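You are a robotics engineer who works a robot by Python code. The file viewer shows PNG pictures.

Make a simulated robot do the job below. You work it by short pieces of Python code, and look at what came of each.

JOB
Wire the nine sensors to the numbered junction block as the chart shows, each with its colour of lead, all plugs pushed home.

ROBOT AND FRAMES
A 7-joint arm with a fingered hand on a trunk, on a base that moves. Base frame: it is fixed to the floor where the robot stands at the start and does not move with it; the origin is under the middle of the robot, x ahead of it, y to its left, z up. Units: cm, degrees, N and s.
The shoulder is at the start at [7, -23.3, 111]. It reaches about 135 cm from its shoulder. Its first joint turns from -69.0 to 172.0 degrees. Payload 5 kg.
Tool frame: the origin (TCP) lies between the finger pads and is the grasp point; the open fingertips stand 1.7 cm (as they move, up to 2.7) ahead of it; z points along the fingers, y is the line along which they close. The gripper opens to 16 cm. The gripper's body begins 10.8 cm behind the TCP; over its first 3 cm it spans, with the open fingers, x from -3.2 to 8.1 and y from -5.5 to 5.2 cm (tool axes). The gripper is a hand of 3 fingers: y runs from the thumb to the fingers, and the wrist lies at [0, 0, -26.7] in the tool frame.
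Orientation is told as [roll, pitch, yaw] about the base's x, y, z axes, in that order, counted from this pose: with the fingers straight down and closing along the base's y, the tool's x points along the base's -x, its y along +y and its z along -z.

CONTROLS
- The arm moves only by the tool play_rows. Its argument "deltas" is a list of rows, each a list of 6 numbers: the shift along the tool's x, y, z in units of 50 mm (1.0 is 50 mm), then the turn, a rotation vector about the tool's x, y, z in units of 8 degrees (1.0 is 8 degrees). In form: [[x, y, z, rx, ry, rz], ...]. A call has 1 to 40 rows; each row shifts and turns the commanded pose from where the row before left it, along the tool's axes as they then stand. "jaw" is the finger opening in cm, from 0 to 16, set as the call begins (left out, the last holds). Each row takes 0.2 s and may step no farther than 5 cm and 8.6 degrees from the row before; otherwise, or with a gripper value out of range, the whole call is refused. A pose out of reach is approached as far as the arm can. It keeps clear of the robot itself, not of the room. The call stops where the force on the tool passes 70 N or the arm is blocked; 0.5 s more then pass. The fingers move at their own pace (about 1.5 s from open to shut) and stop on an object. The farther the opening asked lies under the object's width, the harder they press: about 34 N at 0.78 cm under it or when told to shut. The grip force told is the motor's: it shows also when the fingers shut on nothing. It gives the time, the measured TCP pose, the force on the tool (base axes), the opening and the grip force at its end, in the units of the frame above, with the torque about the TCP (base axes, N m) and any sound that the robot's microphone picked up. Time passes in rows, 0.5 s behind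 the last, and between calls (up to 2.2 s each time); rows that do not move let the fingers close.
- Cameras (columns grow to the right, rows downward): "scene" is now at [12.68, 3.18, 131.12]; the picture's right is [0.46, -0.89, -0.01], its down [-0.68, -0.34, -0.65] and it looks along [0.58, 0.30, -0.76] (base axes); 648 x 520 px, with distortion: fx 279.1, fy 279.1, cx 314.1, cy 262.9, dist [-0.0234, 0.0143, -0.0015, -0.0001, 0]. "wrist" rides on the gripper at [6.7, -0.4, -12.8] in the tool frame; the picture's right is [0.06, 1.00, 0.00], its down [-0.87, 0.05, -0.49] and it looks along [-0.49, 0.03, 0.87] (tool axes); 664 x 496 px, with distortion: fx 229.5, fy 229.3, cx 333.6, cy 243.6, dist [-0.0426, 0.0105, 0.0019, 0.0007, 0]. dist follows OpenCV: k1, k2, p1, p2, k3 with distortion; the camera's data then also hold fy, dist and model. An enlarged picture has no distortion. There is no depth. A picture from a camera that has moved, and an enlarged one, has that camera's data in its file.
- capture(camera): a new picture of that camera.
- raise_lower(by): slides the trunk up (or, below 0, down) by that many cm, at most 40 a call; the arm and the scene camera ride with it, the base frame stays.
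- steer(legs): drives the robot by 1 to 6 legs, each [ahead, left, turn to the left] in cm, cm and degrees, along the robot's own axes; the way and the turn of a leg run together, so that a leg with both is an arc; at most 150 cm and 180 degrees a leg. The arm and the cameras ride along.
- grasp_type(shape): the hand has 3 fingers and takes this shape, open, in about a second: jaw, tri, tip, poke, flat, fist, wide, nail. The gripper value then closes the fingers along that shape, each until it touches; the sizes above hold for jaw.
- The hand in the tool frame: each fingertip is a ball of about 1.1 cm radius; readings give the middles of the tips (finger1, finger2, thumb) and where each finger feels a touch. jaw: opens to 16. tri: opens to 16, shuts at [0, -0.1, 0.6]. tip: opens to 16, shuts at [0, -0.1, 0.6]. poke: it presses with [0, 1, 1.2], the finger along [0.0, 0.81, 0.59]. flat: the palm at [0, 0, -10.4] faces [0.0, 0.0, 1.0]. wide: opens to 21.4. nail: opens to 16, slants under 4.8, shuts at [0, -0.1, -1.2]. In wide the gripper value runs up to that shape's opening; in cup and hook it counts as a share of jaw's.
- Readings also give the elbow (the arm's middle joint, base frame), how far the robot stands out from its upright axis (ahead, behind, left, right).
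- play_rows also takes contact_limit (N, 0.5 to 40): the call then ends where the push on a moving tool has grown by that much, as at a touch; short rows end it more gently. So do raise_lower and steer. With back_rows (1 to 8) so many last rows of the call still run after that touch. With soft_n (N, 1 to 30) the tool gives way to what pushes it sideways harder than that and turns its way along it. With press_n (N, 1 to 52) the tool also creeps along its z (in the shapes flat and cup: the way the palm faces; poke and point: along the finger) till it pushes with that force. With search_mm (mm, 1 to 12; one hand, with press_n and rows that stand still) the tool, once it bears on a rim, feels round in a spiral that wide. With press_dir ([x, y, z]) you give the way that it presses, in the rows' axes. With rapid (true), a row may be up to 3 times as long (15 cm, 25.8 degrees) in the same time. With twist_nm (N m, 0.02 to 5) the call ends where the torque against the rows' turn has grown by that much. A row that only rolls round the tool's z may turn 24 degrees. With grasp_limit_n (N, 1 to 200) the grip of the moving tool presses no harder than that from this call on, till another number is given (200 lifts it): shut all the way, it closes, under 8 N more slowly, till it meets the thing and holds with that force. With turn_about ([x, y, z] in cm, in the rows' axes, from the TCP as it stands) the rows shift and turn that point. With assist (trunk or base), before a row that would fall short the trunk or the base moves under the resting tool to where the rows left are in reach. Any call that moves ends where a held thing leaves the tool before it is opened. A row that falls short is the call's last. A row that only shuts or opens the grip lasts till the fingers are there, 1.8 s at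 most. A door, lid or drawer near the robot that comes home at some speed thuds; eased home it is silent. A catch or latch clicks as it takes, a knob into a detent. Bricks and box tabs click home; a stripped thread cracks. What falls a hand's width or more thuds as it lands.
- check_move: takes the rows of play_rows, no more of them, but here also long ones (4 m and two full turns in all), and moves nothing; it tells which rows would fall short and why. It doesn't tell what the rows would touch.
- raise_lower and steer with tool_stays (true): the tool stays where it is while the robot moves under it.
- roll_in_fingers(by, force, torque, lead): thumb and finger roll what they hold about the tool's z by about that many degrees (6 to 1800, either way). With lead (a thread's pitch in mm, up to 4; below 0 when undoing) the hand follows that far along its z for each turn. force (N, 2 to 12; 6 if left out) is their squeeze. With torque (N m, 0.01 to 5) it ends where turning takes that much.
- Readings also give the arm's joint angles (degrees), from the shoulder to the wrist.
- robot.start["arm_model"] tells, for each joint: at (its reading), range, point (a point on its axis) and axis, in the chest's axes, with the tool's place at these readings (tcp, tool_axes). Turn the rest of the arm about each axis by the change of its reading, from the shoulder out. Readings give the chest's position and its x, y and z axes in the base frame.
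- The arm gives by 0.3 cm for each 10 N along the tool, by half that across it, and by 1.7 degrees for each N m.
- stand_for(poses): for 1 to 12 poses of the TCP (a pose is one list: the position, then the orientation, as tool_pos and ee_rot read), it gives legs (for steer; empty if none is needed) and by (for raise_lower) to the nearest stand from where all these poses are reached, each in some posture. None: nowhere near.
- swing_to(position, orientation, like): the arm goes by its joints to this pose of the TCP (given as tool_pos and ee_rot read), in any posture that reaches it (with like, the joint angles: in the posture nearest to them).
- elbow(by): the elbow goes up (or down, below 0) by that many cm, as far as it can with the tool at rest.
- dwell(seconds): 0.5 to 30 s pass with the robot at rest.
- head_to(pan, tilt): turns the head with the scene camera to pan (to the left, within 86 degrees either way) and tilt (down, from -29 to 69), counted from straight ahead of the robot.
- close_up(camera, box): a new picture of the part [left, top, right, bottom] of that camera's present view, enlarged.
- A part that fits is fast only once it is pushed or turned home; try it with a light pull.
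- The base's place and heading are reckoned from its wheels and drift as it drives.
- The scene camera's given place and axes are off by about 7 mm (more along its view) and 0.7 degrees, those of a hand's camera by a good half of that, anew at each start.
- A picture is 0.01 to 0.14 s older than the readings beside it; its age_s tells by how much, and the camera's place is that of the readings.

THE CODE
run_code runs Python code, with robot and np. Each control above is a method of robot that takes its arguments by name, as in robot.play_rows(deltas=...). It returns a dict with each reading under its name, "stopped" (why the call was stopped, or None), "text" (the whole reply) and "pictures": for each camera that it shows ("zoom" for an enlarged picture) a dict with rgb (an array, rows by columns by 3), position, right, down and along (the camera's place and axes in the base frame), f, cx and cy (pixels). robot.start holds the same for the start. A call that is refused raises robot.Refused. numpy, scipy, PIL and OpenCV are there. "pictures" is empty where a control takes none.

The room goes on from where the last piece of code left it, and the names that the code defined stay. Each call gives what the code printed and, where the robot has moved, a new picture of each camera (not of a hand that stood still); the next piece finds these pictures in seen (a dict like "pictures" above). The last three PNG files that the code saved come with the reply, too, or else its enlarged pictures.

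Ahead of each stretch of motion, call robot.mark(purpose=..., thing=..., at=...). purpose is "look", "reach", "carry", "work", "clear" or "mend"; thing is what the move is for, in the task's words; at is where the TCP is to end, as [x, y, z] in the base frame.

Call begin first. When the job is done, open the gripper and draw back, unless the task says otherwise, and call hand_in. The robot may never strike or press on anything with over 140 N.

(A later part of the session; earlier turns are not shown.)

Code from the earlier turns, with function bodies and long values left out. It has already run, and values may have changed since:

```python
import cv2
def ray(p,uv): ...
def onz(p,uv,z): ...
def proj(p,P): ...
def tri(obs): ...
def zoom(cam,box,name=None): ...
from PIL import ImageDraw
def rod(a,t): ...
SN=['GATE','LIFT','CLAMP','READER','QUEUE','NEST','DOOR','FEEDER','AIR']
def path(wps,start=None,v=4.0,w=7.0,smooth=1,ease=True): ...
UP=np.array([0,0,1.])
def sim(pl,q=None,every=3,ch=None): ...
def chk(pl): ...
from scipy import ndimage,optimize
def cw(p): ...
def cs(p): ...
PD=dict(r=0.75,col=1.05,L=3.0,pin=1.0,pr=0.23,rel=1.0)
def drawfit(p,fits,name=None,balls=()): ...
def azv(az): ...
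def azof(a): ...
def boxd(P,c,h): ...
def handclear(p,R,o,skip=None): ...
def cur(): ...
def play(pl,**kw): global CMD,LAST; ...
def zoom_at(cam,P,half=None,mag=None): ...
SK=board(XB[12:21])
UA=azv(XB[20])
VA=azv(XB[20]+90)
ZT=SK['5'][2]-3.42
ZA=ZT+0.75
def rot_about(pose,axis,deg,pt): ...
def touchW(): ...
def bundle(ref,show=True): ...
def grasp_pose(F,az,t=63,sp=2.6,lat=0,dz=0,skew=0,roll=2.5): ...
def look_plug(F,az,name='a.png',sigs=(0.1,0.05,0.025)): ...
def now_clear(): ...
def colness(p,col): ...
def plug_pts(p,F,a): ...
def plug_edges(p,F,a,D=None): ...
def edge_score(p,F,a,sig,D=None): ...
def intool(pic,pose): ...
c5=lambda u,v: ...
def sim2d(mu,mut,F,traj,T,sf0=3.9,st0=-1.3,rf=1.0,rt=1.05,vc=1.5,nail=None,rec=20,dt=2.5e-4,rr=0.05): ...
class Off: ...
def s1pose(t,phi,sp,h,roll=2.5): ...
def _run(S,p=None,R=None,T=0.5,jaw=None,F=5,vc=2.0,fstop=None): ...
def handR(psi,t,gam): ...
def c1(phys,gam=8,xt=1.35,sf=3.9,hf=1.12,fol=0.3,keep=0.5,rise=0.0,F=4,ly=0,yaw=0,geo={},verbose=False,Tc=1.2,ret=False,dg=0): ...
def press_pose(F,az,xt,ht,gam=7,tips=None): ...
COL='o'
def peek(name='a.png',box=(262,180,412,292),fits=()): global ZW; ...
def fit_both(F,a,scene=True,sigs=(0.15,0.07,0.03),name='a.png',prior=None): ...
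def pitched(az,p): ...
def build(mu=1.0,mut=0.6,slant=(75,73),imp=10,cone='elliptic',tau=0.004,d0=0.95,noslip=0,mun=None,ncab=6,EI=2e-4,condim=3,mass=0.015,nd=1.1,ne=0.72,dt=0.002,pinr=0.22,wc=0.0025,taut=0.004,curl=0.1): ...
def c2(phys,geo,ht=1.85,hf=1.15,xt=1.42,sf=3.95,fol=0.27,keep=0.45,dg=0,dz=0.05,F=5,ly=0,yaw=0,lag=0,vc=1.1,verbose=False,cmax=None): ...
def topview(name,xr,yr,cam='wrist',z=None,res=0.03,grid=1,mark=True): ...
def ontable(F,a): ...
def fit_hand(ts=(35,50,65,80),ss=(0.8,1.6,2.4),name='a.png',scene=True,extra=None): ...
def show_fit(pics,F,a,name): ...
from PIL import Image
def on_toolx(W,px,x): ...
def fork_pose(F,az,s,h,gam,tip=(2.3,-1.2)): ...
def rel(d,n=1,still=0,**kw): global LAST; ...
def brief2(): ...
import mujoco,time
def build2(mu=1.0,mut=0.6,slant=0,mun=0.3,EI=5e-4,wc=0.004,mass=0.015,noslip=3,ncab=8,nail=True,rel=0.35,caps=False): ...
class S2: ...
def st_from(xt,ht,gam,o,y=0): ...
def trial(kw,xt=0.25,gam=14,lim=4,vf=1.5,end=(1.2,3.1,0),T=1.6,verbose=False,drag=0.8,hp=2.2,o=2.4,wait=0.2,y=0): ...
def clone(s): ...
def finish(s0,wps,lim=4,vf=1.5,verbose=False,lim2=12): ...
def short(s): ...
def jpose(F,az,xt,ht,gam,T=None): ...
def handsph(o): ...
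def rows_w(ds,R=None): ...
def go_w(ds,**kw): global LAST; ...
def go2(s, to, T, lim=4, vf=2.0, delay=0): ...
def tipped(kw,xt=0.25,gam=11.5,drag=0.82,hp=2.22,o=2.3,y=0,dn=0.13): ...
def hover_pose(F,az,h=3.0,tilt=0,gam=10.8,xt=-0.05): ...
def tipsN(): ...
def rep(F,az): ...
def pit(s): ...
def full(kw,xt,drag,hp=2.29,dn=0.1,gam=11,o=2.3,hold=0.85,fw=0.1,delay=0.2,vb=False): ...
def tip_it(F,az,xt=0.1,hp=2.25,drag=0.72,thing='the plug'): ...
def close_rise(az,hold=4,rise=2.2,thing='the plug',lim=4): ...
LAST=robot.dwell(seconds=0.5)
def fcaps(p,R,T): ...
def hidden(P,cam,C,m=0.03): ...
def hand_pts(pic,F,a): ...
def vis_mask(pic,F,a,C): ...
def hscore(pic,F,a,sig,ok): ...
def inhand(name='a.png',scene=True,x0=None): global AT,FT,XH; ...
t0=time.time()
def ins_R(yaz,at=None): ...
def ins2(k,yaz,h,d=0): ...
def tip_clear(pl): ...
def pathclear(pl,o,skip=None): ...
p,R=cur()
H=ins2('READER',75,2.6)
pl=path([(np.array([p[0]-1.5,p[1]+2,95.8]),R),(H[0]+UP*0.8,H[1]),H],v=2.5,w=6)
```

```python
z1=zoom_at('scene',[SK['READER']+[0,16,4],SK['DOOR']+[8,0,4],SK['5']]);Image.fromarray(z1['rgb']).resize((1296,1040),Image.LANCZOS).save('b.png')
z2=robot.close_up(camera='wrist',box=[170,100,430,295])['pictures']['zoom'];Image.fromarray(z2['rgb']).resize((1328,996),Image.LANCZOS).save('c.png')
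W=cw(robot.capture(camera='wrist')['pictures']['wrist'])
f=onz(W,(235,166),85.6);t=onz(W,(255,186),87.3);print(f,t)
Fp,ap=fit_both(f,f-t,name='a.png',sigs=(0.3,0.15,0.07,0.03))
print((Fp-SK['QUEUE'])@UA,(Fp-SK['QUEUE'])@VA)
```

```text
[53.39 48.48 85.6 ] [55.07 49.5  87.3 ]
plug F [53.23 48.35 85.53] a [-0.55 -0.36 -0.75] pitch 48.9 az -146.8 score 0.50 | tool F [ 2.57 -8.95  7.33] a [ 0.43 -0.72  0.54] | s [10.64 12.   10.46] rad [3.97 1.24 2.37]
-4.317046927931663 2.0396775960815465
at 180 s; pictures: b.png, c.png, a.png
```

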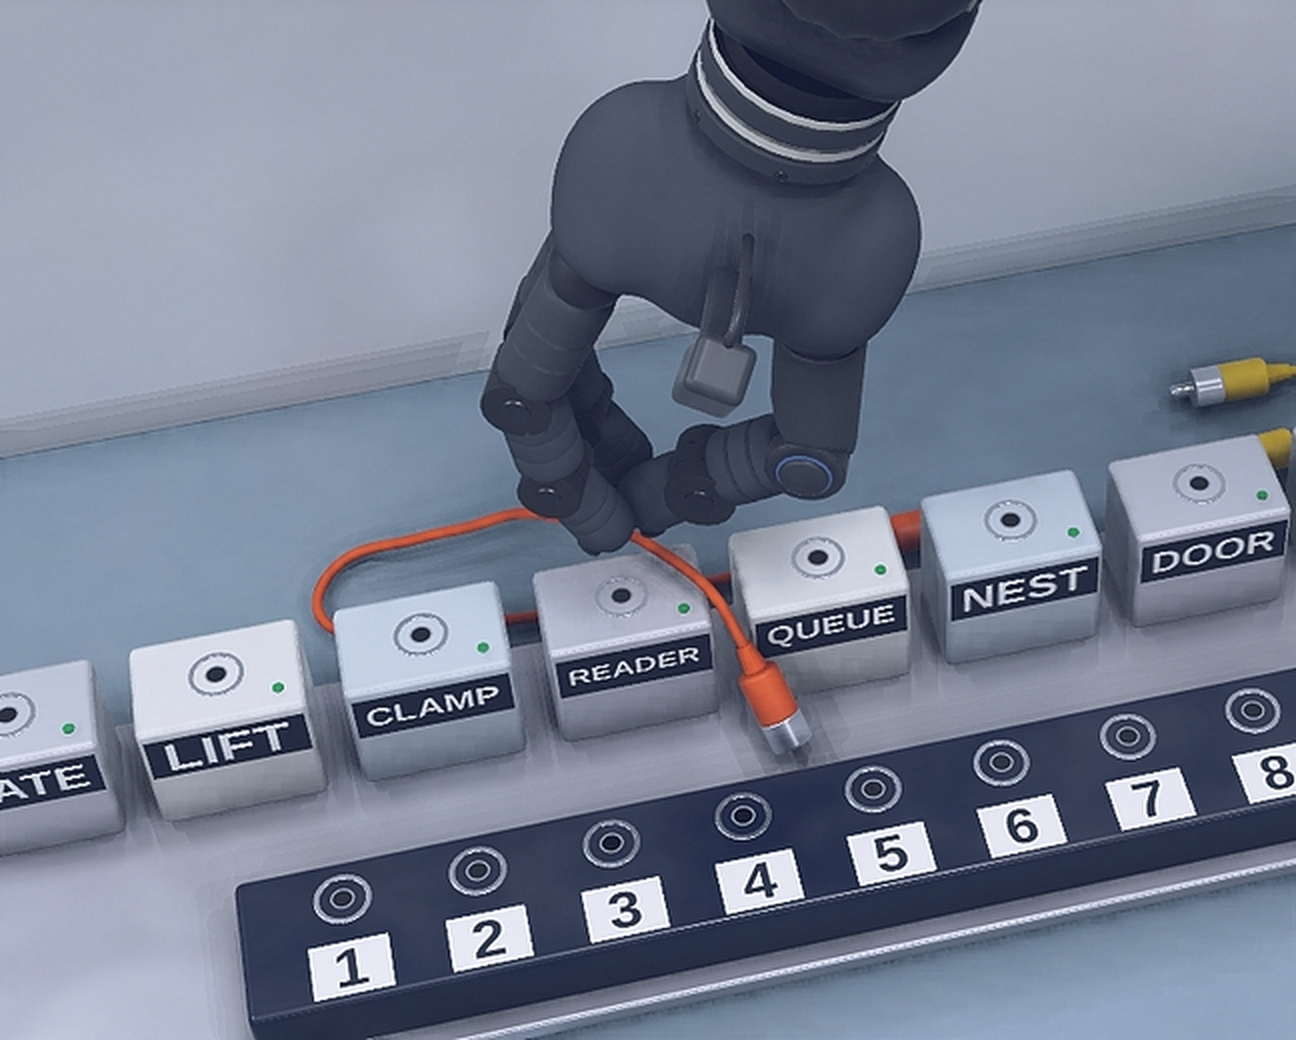

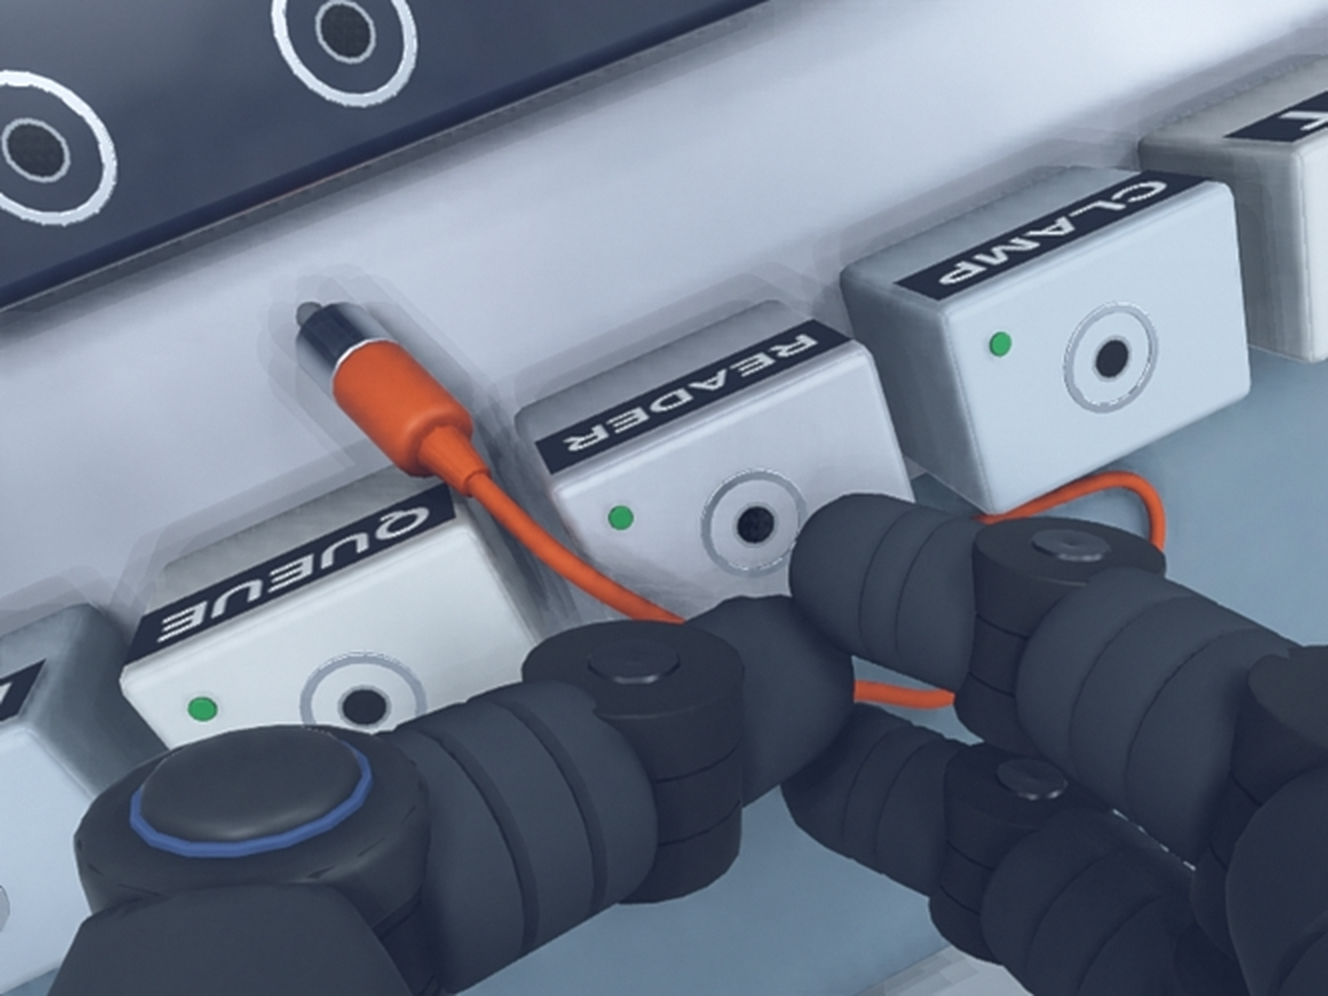

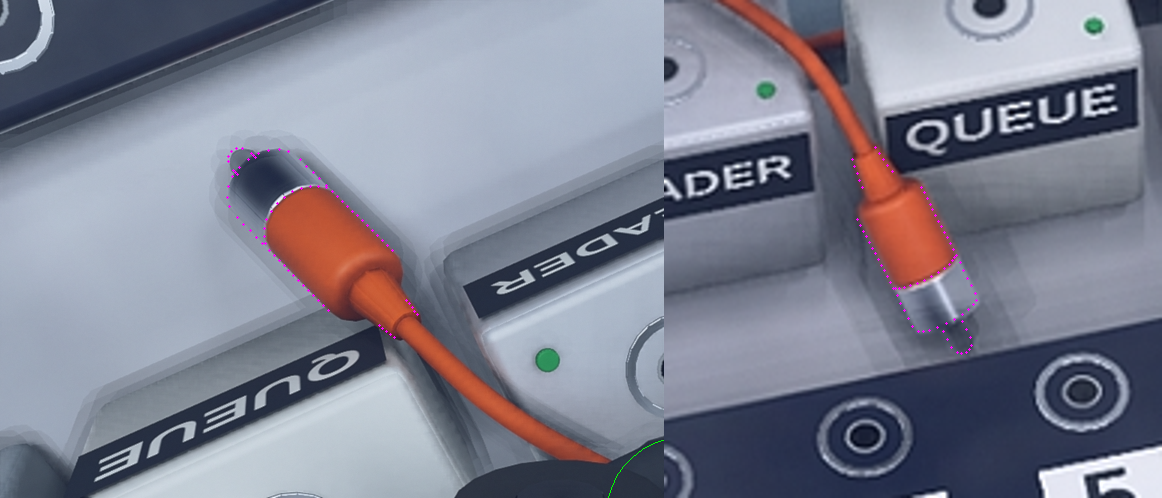

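```python
Z1=cs(z1);Z2=cw(z2)
from scipy.interpolate import CubicSpline
def dtmap(pic,th=0.35):
    m=colness(pic,COL)>th
    return ndimage.distance_transform_edt(~m)-ndimage.distance_transform_edt(m),m
D1,m1=dtmap(Z1);D2,m2=dtmap(Z2)
# hand-picked centre points (pictures were shown at twice their size)
s_pts=np.array([(745,640),(728,608),(705,582),(675,558),(640,537),(550,515),(520,516),(470,530),(400,545),(350,560),(322,595)])/2
w_pts=np.array([(490,497),(530,540),(570,570),(620,596),(670,616),(860,690),(900,696),(945,697)])/2
def closest(o,v,pic,poly):
    P=np.concatenate([np.linspace(poly[i],poly[i+1],20) for i in range(len(poly)-1)]);best=None
    for q in P:
        o2,v2=ray(pic,q);A=np.array([v,-v2]).T;t=np.linalg.lstsq(A,o2-o,rcond=None)[0];X=o+v*t[0];d=np.linalg.norm(X-o2-v2*t[1])
        if best is None or d<best[0]: best=(d,X)
    return best
for q in w_pts:
    d,X=closest(*ray(Z2,q),Z1,s_pts);print(q,'%.2f'%d,X,'u %.1f v %.1f'%((X-SK['READER'])@UA,(X-SK['READER'])@VA))
for q in s_pts[5:]: print(q,[onz(Z1,q,z).round(1) for z in (84.2,87,90)])
```

```text
[245.  248.5] 0.00 [55.19 49.91 89.99] u -2.2 v -3.7
[265. 270.] 0.01 [55.97 50.24 90.14] u -1.4 v -3.4
[285. 285.] 0.00 [56.59 50.66 90.28] u -0.7 v -3.1
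[310. 298.] 0.00 [57.11 51.25 90.67] u -0.1 v -2.6
[335. 308.] 0.01 [57.52 51.87 91.09] u 0.4 v -2.0
[430. 345.] 0.06 [61.54 55.33 88.8 ] u 4.8 v 0.9
[450. 348.] 0.03 [62.17 56.21 88.55] u 5.5 v 1.7
[472.5 348.5] 0.01 [64.07 57.99 86.4 ] u 7.6 v 3.3
[275.  257.5] [array([66. , 56.5, 84.2]), array([63.6, 56.3, 87. ]), array([60.9, 56.1, 90. ])]
[260. 258.] [array([66.1, 57.7, 84.2]), array([63.7, 57.4, 87. ]), array([61. , 57.2, 90. ])]
[235. 265.] [array([65.6, 59.6, 84.2]), array([63.2, 59.3, 87. ]), array([60.6, 59. , 90. ])]
[200.  272.5] [array([65.2, 62.2, 84.2]), array([62.8, 61.8, 87. ]), array([60.2, 61.4, 90. ])]
[175. 280.] [array([64.7, 64.1, 84.2]), array([62.3, 63.7, 87. ]), array([59.7, 63.2, 90. ])]
[161.  297.5] [array([63.1, 65.1, 84.2]), array([60.8, 64.6, 87. ]), array([58.2, 64.1, 90. ])]
at 180 s; pictures: none, as the robot has not moved
```

```python
def vertR(yaz): 
    y=azv(yaz);return np.stack([np.cross(y,-UP),y,-UP],1)
C0=np.array([62.6,56.7,88.2]);Rp=vertR(138)
H=(C0+UP*4.0,Rp)
pl=path([H],v=2.5,w=8);print(len(pl),pathclear(pl,3),handclear(C0+UP*0.55,Rp,3));sim(pl,every=4)
robot.mark(purpose='mend',thing='orange cord, to lift the dropped plug out',at=list(map(float,H[0])))
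r=play(pl,jaw=3.0)
Z3=cw(zoom_at('wrist',[C0+azv(48)*6,C0-azv(48)*8],mag=4));Z4=cs(zoom_at('scene',[C0+[0,12,5],C0+[-8,-10,-3]]))
Image.fromarray(Z3['rgb']).save('a.png');Image.fromarray(Z4['rgb']).save('b.png')
```

```text
11 {'table': 6.45, 'wall': 6.13, 'sens': 0.77, 'block': 7.83, 'chart': 28.38} {'table': 3.0, 'wall': 6.13, 'sens': -1.16, 'block': 7.7, 'chart': 38.15}
0 [57.3 53.3 95.5] [  83.   64. -108.  107.  -48.   -7.   83.] e0.0 elb [ 42.   4. 146.] ([35.8, 29.1, 33.4, 33.4], 18.0)
4 [59.4 54.6 94.2] [  84.   57. -107.  100.  -56.   -3.   60.] e0.0 elb [ 45.  10. 145.] ([35.7, 31.8, 38.8, 38.7], 14.8)
8 [61.7 56.1 92.7] [  86.   49. -111.   92.  -63.   -1.   35.] e0.0 elb [ 48.  18. 146.] ([36.8, 35.3, 44.8, 44.2], 11.5)
10 [62.6 56.7 92.2] [  87.   46. -113.   89.  -65.   -2.   26.] e0.0 elb [ 49.  21. 147.] ([37.6, 36.7, 46.8, 45.9], 10.7)
t 182.8 stop None pos [62.68 56.69 92.21] err [ 0.08 -0.01  0.01] ang 0.1 F [0.2, 0.0, -0.6] open 2.9 grip 0.0 q [91.5, 44.5, -119.7, 90.8, -61.2, 0.3, 28.0] elb [48.4, 21.81, 149.41]
    torque: [0.01, 0.0, 0.05] | fingertips: [[1.58, 2.47, 0.69], [-1.5, 2.54, 0.65], [-0.06, -2.64, 0.53]] | joints allow a turn about the tool's z of: [150.0, -210.0]
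at 183 s; pictures: scene, wrist, a.png, b.png
```

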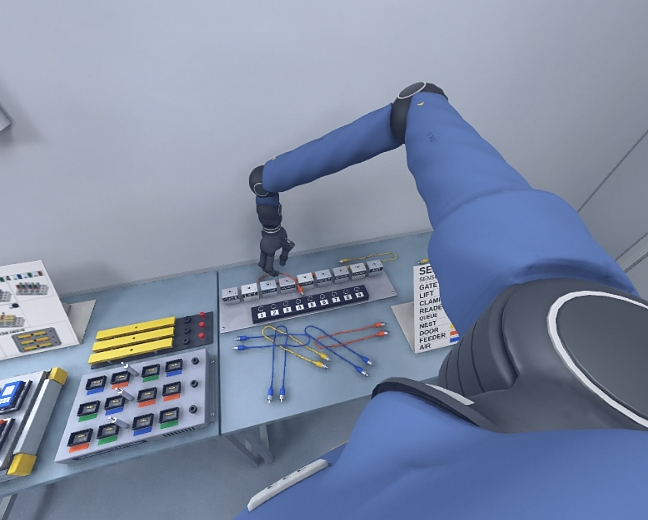

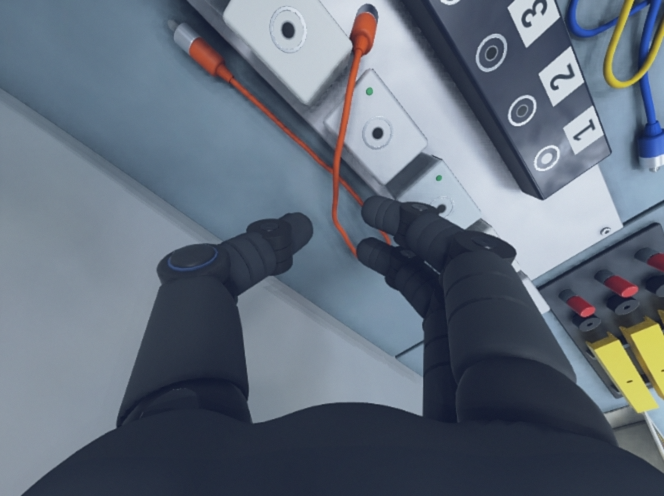

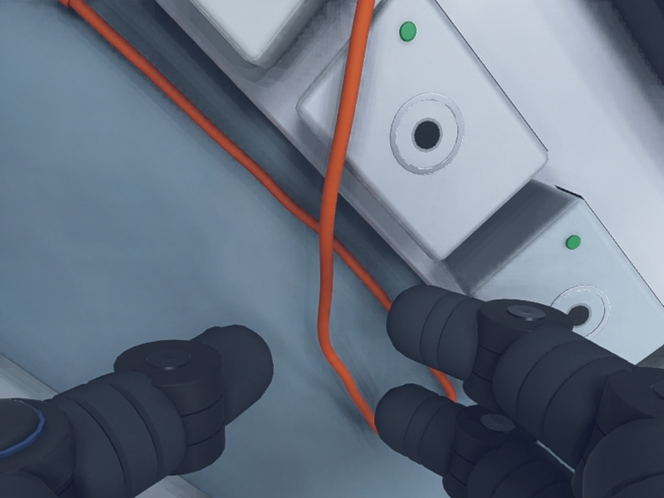

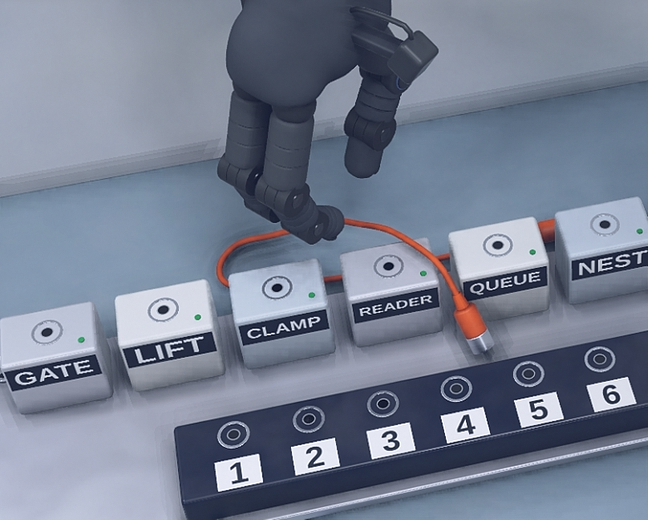

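```python
w3=np.array([(364,10),(356,60),(345,120),(335,170),(328,220),(325,260),(324,300),(324,335),(335,362),(352,390),(372,420)])
s4=np.array([(459,292),(447,272),(430,252),(408,238),(385,228),(362,223),(345,221)])
s1=s_pts[5:]
for q in w3:
    o,v=ray(Z3,q);out=[]
    for pic,poly in ((Z4,s4),(Z1,s1),(Z2,w_pts[:5]),(Z2,w_pts[5:])):
        d,X=closest(o,v,pic,poly)
        if d<0.06: out.append(X.round(2).tolist())
    print(q,out)
```

```text
[364  10] [[56.8, 50.66, 90.16], [56.75, 50.64, 89.71]]
[356  60] [[57.55, 51.31, 90.51], [57.49, 51.32, 89.8]]
[345 120] [[58.49, 52.14, 90.38]]
[335 170] [[59.39, 52.91, 90.08]]
[328 220] [[60.35, 53.84, 89.72]]
[325 260] [[61.19, 54.78, 89.2]]
[324 300] [[62.11, 55.9, 88.59], [62.18, 55.99, 88.27]]
[324 335] [[63.11, 57.18, 87.61], [63.13, 57.2, 87.54]]
[335 362] [[63.74, 58.66, 86.59]]
[352 390] [[64.26, 60.52, 85.57]]
[372 420] [[64.77, 62.79, 84.57]]
at 183 s; pictures: none, as the robot has not moved
```

```python
C0=np.array([62.4,56.3,88.0]);Rp=vertR(103);G=(C0-Rp@np.array([0.78,0.03,0.55]),Rp)
pl=path([(G[0]+UP*2.0,vertR(108)),G],v=1.5,w=8);print(len(pl),pathclear(pl,3))
robot.mark(purpose='mend',thing='orange cord, to lift the dropped plug out',at=list(map(float,G[0])))
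r=play(pl)
go_w([UP*0]*3,jaw=0,grasp_limit_n=10);brief2()
peek('a.png',box=(262,150,422,270))
Z4=cs(zoom_at('scene',[C0+[0,12,5],C0+[-8,-10,-3]]));Image.fromarray(Z4['rgb']).save('b.png')
```

```text
8 {'table': 2.8, 'wall': 6.06, 'sens': 0.76, 'block': 9.34, 'chart': 37.63}
t 184.6 stop None pos [62.99 56.42 88.78] err [-0.18 -0.03  0.23] ang 0.3 F [-0.2, 0.0, 0.3] open 2.9 grip 0.1 q [85.2, 44.6, -114.5, 87.5, -62.1, -2.8, 59.7] elb [48.49, 21.45, 145.12]
    torque: [0.06, -0.01, 0.02] | fingertips: [[1.58, 2.47, 0.69], [-1.5, 2.54, 0.65], [-0.06, -2.64, 0.53]] | joints allow a turn about the tool's z of: [120.0, -240.0]
t 186.4 None h [4.04 4.2  4.29] p [62.95 56.42 88.82] F [-0.21, 0.04, 0.01] op 0.0 9.8 tips [[1.55, 0.71, 0.78], [-1.58, 0.23, 0.62], [0.04, -0.78, 0.53]] touch None
at 187 s; pictures: scene, wrist, a.png, b.png
```

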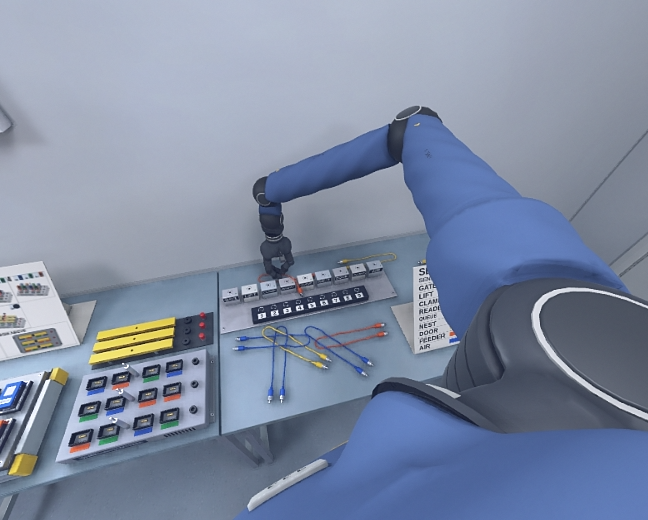

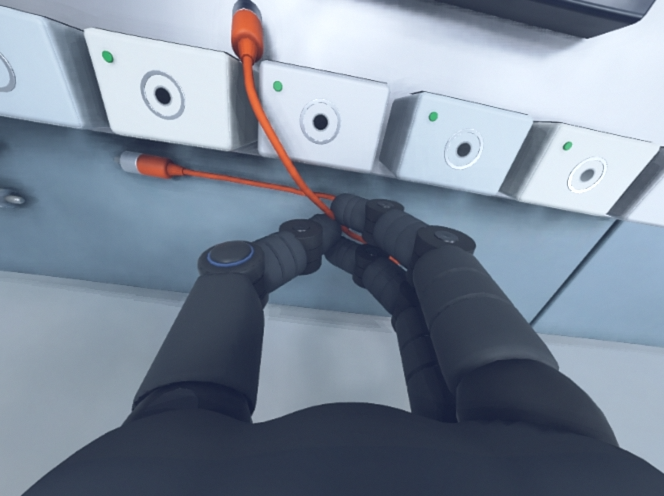

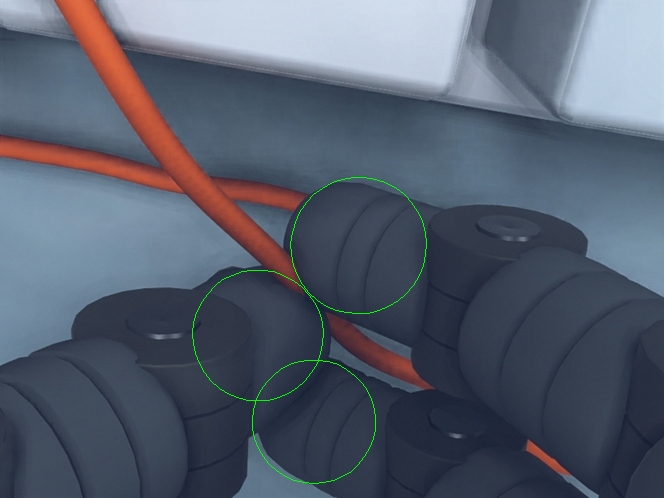

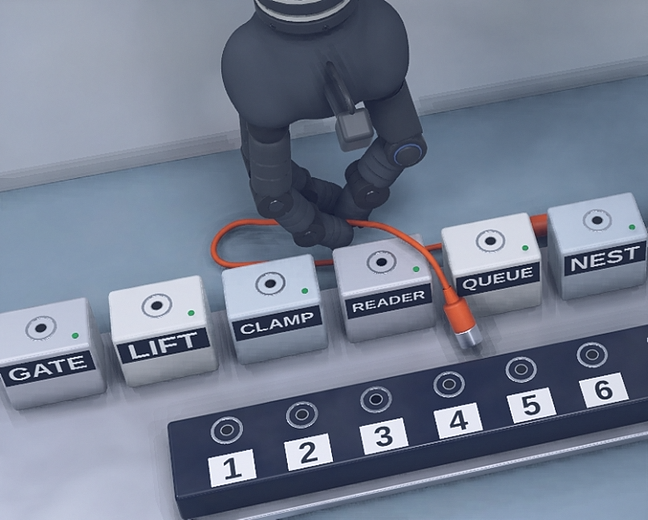

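```python
p,R=cur();tg=(p+np.array([-1.2,-1.5,11.0]),R)
robot.mark(purpose='mend',thing='orange cord, lift the plug out',at=list(map(float,tg[0])))
r=play(path([(p+np.array([-1.2,-1.2,5]),R),tg],v=1.8),contact_limit=None) if False else play(path([(p+np.array([-1.2,-1.2,5]),R),tg],v=1.8))
Z4=cs(zoom_at('scene',[C0+[0,14,14],C0+[-10,-14,-3]]));Image.fromarray(Z4['rgb']).save('b.png')
```

```text
t 188.8 stop None pos [61.87 54.95 99.55] err [ 0.12  0.02 -0.27] ang 0.1 F [-0.9, 0.2, -0.5] open 0.0 grip 9.9 q [93.8, 49.0, -113.1, 96.1, -69.6, -0.1, 63.3] elb [47.65, 17.49, 151.1]
    torque: [0.01, -0.01, 0.02] | fingertips: [[1.59, 0.55, 0.73], [-1.58, 0.23, 0.62], [0.04, -0.78, 0.53]] | joints allow a turn about the tool's z of: [110.0, -240.0]
at 189 s; pictures: scene, wrist, b.png
```

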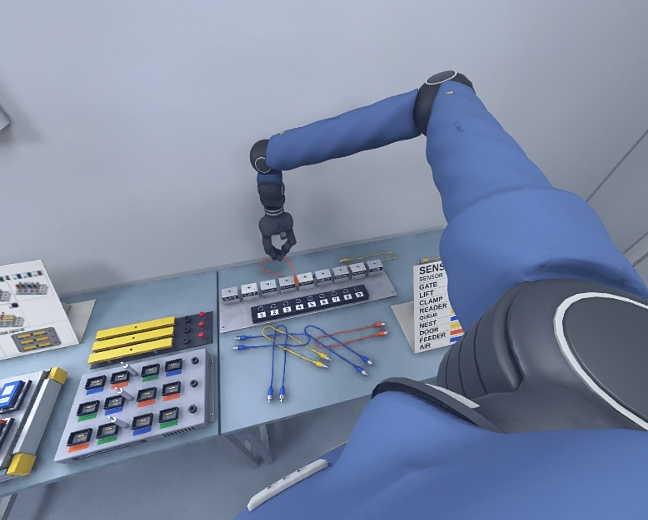

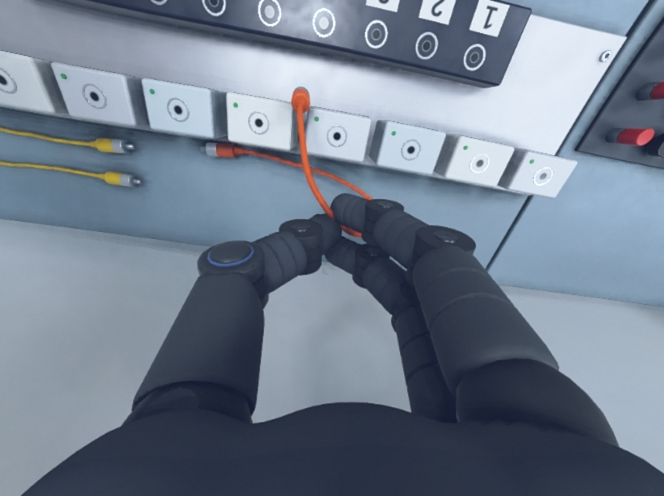

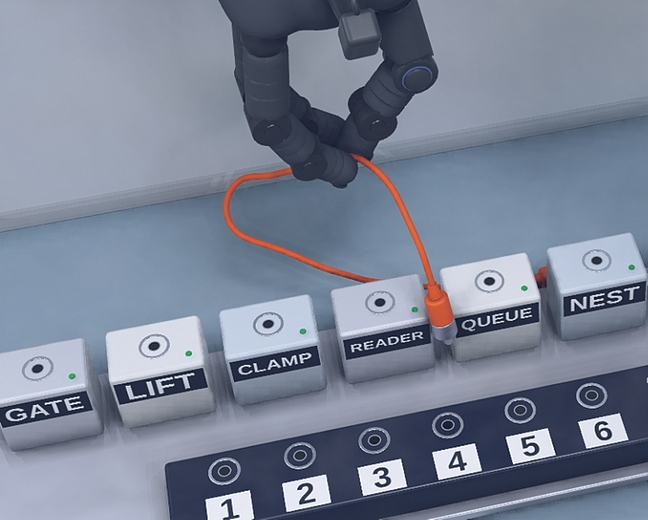

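```python
Z5=cw(zoom_at('wrist',[SK['READER']+[-3,-5,0]],mag=6))
W=cw(robot.capture(camera='wrist')['pictures']['wrist'])
X,e=tri([(W,(300.5,97)),(Z4,(439,308))]);print(X,e)
Fp,ap=fit_both(X+np.array([-0.5,-0.3,-1.9]),[-0.25,-0.15,-0.95],name='a.png',sigs=(0.3,0.15,0.07))
p,R=cur();pin=p+R@np.array([0.78,0,0.55]);print('pinch',pin,'offset',Fp-pin,azof(Fp-pin))
```

```text
[54.91 50.11 91.39] [0.055, 0.055]
plug F [54.57 49.8  89.15] a [-0.37 -0.17 -0.91] pitch 66.0 az -155.9 score 0.51 | tool F [ 8.31 -3.36 10.38] a [ 0.4  -0.08  0.91] | s [11.8  13.15 12.5 ] rad [3.76 5.74 3.95]
pinch [61.11 54.78 98.99] offset [-6.55 -4.98 -9.84] -142.74596705030052
at 189 s; pictures: a.png
```

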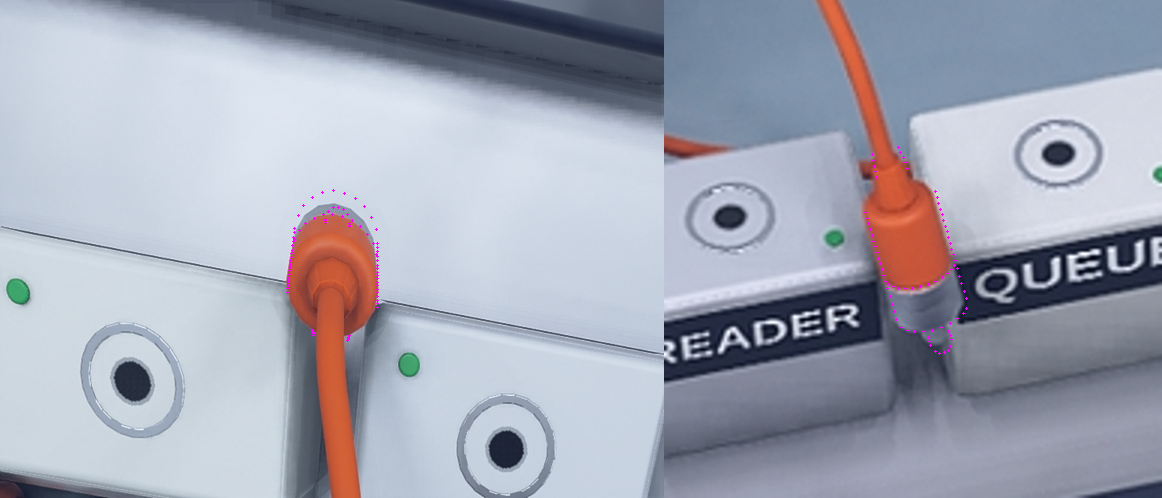

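```python
R2=vertR(153);off=R2@np.array([0.78,0,0.55])
wp=[(p+UP*4.5,R),(np.array([66.6,50.5,102.5])-off,R2),(np.array([67.0,50.5,95.5])-off,R2),(np.array([67.0,54.0,90.5])-off,R2),(np.array([67.0,55.5,86.6])-off,R2)]
pl=path(wp,v=1.8,w=8);print(len(pl),pathclear(pl,1.5));sim(pl,every=6)
robot.mark(purpose='mend',thing='orange cord, lay the plug on the table',at=list(map(float,wp[-1][0])))
r=play(pl)
Z4=cs(zoom_at('scene',[C0+[0,16,10],C0+[0,-25,-3]]));Image.fromarray(Z4['rgb']).save('b.png')
```

```text
21 {'table': 1.4, 'wall': 0.78, 'sens': 2.74, 'block': 11.65, 'chart': 35.2}
0 [61.9 55.  99.5] [  94.   49. -114.   95.  -69.    0.   63.] e0.0 elb [ 48.  18. 151.] ([41.3, 40.3, 47.0, 44.0], 12.0)
6 [ 64.2  53.3 103.6] [ 101.   49. -120.   95.  -68.    5.   39.] e0.0 elb [ 48.  17. 155.] ([44.9, 44.0, 48.2, 43.9], 9.9)
12 [67.2 51.2 98.8] [  97.   49. -120.   89.  -65.    5.    7.] e0.0 elb [ 48.  17. 153.] ([42.6, 41.1, 46.4, 43.7], 7.1)
18 [67.4 55.3 89.6] [  87.   44. -116.   81.  -62.    2.    5.] e0.0 elb [ 49.  22. 146.] ([37.0, 36.2, 47.5, 47.1], 6.5)
20 [67.4 56.2 87.1] [  84.   43. -114.   79.  -61.    1.    4.] e0.0 elb [ 49.  24. 144.] ([35.5, 34.8, 48.0, 47.9], 6.3)
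t 193.1 stop None pos [67.36 56.04 87.23] err [ 0.01 -0.16  0.08] ang 0.3 F [-0.5, -0.3, -0.7] open 0.0 grip 10.4 q [87.3, 41.6, -120.4, 80.5, -57.9, 2.7, 7.2] elb [49.06, 24.54, 146.27]
    torque: [-0.03, 0.0, -0.02] | fingertips: [[1.59, 0.55, 0.73], [-1.58, 0.23, 0.62], [0.04, -0.78, 0.53]] | joints allow a turn about the tool's z of: [180.0, -190.0]
at 193 s; pictures: scene, wrist, b.png
```

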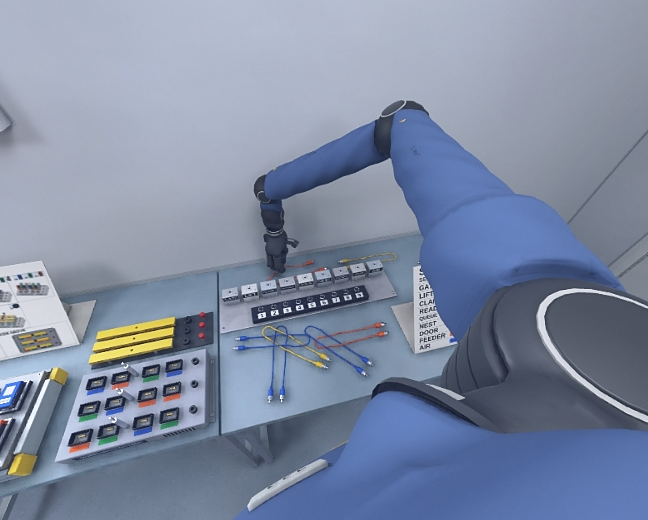

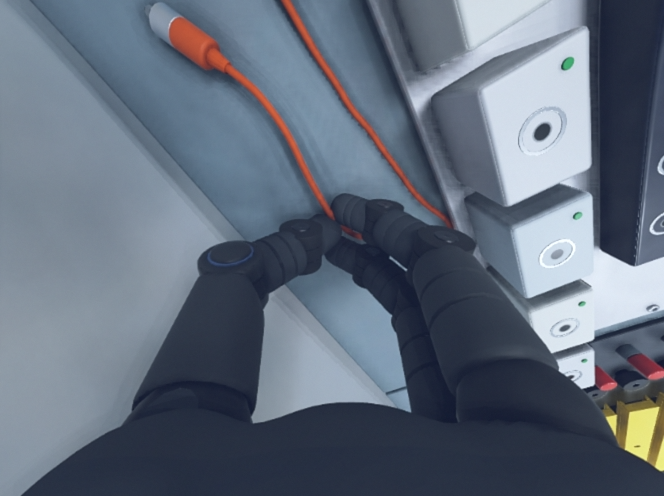

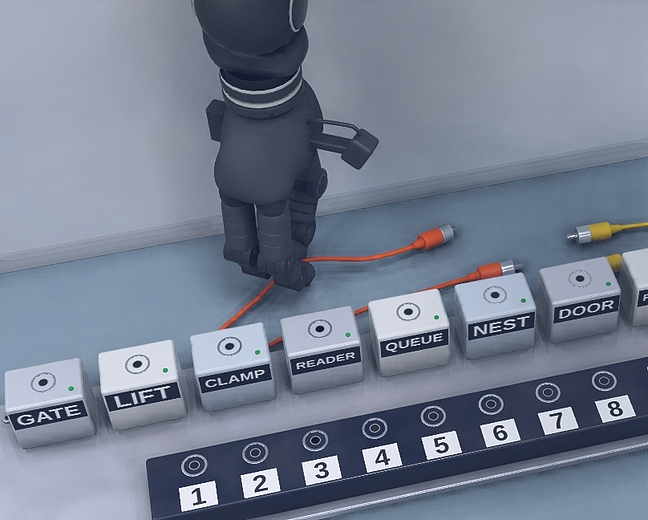

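```python
W=cw(robot.capture(camera='wrist')['pictures']['wrist'])
f=onz(W,(158,14),ZA);t=onz(W,(212,57),ZA)
Fa,aa=look_plug(f,azof(f-t),'b.png',sigs=(0.3,0.15,0.07,0.03));print((Fa-SK['QUEUE'])@UA)
OP=2.0;TJ=np.array([[1.5,1.1+OP/2,0.6],[-1.5,1.1+OP/2,0.6],[0,-1.2-OP/2,0.5]])
P1=hover_pose(Fa,aa,h=3.0,xt=0.1,gam=11.5)
p,R=cur()
pl=path([(p+UP*2.5,R),(P1[0]+UP*2.0-azv(aa)*0.5,P1[1]),P1],v=2.0,w=8);print(len(pl),pathclear(pl,2.3))
robot.mark(purpose='reach',thing='orange lead plug',at=list(map(float,P1[0])))
r=play([pl[0]]+pl,jaw=OP)
Fa,aa=look_plug(Fa,aa,'a.png',sigs=(0.3,0.15,0.07,0.03));rep(Fa,aa)
```

```text
plug [71.15 41.98 84.75] az -57.7 score 0.20
12.683637212317826
11 {'table': 0.97, 'wall': 0.62, 'sens': 2.56, 'block': 11.52, 'chart': 33.14}
t 196.8 stop None pos [70.13 43.92 87.29] err [0.13 0.12 0.19] ang 0.3 F [-0.4, -0.5, 0.1] open 2.1 grip 0.1 q [86.6, 47.8, -120.1, 82.5, -62.9, -7.2, 33.3] elb [47.87, 18.63, 146.01]
    torque: [-0.01, -0.04, -0.02] | fingertips: [[1.53, 2.12, 0.63], [-1.43, 1.93, 0.65], [0.03, -2.17, 0.47]] | joints allow a turn about the tool's z of: [150.0, -210.0]
plug [71.52 41.34 84.75] az -87.2 score 0.18
  ahead [-3.64 -5.13 -0.73] side [-3.54 -0.93 -0.14] h [2.32 2.32 3.19]
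at 198 s; pictures: scene, wrist, b.png, a.png
```

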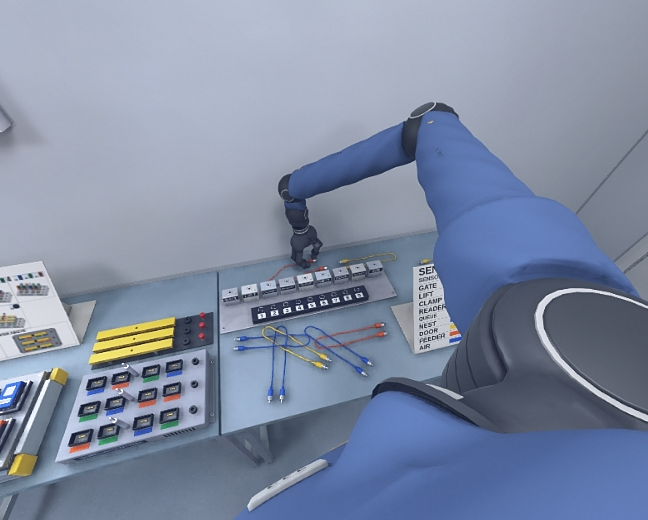

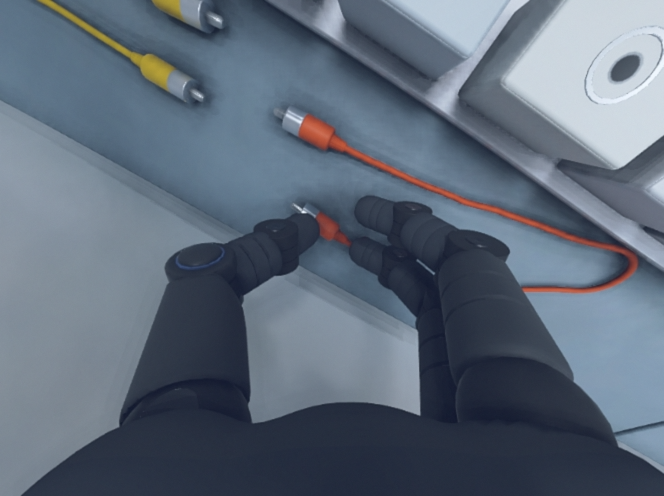

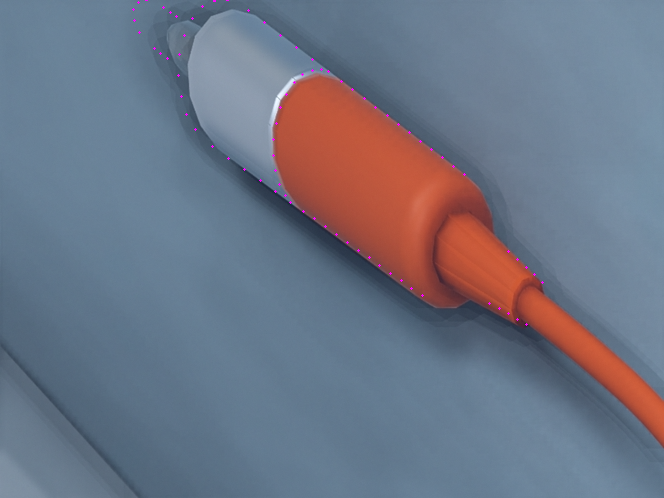

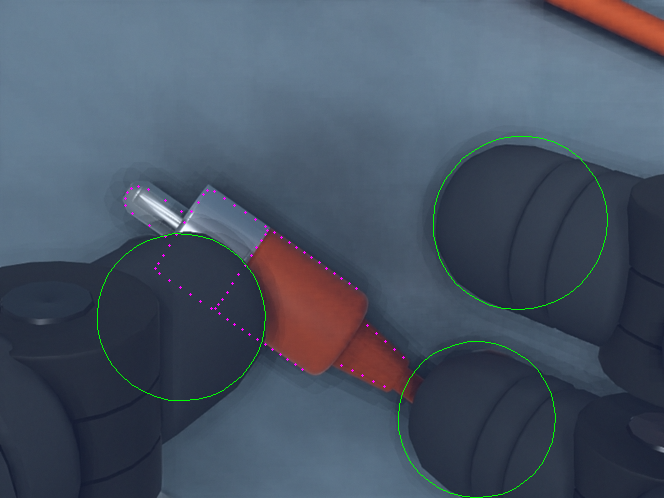

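```python
W=cw(robot.capture(camera='wrist')['pictures']['wrist'])
z=cw(zoom('wrist',[0,80,200,230]));Image.fromarray(z['rgb']).save('a.png')
for q in ((10,104),(90,149),(170,197),(400,320)): print((onz(W,q,ZT)-SK['QUEUE'])@UA)
p,R=cur();wr=p-R[:,2]*26.7
zs=cs(zoom_at('scene',[wr+[0,8,8],wr-[0,8,8]]));drawfit(zs,[],'b.png',balls=[(wr,4),(wr,5)])
for t in (0,-2,-3.5,3.5): print(t,handclear(*hover_pose(Fa,aa,h=3.0,xt=0.1,gam=11.5,tilt=t),2.0))
```

```text
18.11997171199187
18.218338818152116
18.53060121857727
18.061229754136484
0 {'table': 0.99, 'wall': -0.87, 'sens': 8.48, 'block': 16.32, 'chart': 36.47}
-2 {'table': 0.94, 'wall': -1.79, 'sens': 8.45, 'block': 16.81, 'chart': 36.71}
-3.5 {'table': 0.9, 'wall': -2.48, 'sens': 8.43, 'block': 17.13, 'chart': 36.9}
3.5 {'table': 0.9, 'wall': 0.73, 'sens': 8.21, 'block': 15.46, 'chart': 36.08}
at 198 s; pictures: a.png, b.png
```

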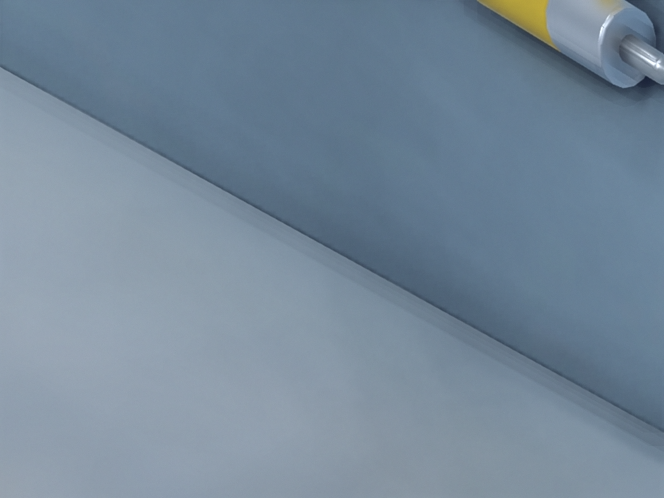

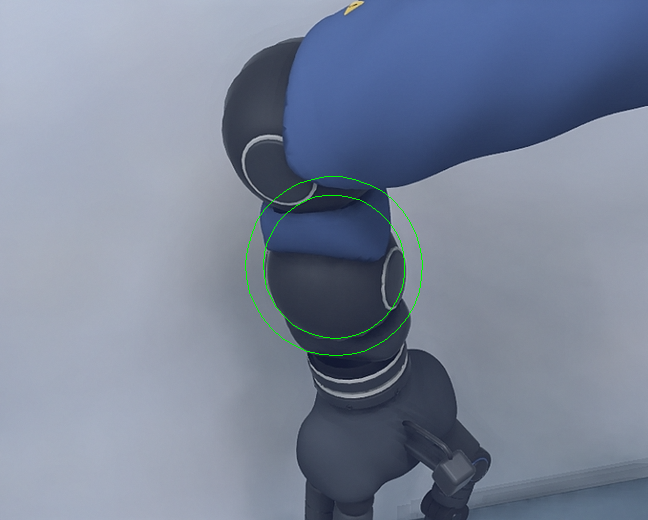

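```python
P1=hover_pose(Fa,aa,h=2.95,xt=0.1,gam=11.5,tilt=1.5);pl=path([P1],v=1,w=8);sim(pl,every=9)
robot.mark(purpose='reach',thing='orange lead plug',at=list(map(float,P1[0])))
r=play(pl)
Fa,aa=look_plug(Fa,aa,'b.png');rep(Fa,aa);print(LAST['fingertips'])
ok=tip_it(Fa,aa,thing='the orange plug');print(ok)
Fp,ap=fit_both(Fa+azv(aa)*0.33-UP*0.1,pitched(aa,28),name='a.png',prior=ontable);print((Fp-Fa)@azv(aa))
```

```text
0 [70.1 44.  87.3] [  86.   48. -119.   82.  -63.   -7.   32.] e0.0 elb [ 48.  18. 145.] ([36.2, 33.5, 41.4, 41.0], 6.0)
5 [71.4 43.5 87.1] [  82.   47. -113.   75.  -68.   -5.   57.] e0.0 elb [ 48.  20. 143.] ([34.4, 32.9, 43.5, 42.7], 3.7)
t 199.7 stop None pos [71.3  43.48 86.87] err [-0.11 -0.01 -0.18] ang 0.5 F [-0.4, -0.6, -0.8] open 2.08 grip 0.1 q [84.1, 46.5, -115.6, 76.2, -67.8, -3.8, 59.0] elb [48.06, 19.78, 143.93]
    torque: [-0.03, 0.01, 0.02] | fingertips: [[1.53, 2.12, 0.63], [-1.43, 1.93, 0.65], [0.03, -2.17, 0.47]] | joints allow a turn about the tool's z of: [120.0, -240.0]
plug [71.23 40.85 84.75] az -81.1 score 0.03
  ahead [-4.71 -4.38 -0.36] side [-0.79  2.19  0.22] h [1.9  1.97 2.78]
[[1.53, 2.12, 0.63], [-1.43, 1.93, 0.65], [0.03, -2.17, 0.47]]
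t 202.1 None h [1.84 1.9  2.81] p [71.33 42.57 86.87] F [0.7, 4.1, 14.2] op 2.03 0.0 tips [[1.53, 2.12, 0.63], [-1.47, 2.14, 0.64], [-0.06, -1.94, 0.42]] touch [None, None, [-0.19, -2.15, 1.84]]
  ahead [-3.79 -3.47  0.56] side [-0.89  2.09  0.12] h [1.87 1.95 2.77]
False
plug F [71.12 41.74 84.98] a [ 0.1  -0.44 -0.89] pitch 63.1 az -77.8 score 0.16 | tool F [ 0.3  -0.47  2.  ] a [-0.05 -0.28  0.96] | s [2.1  1.94 1.08] rad [2.38 2.84 1.9 ]
-0.898142469693382
at 202 s; pictures: scene, wrist, b.png, a.png
```

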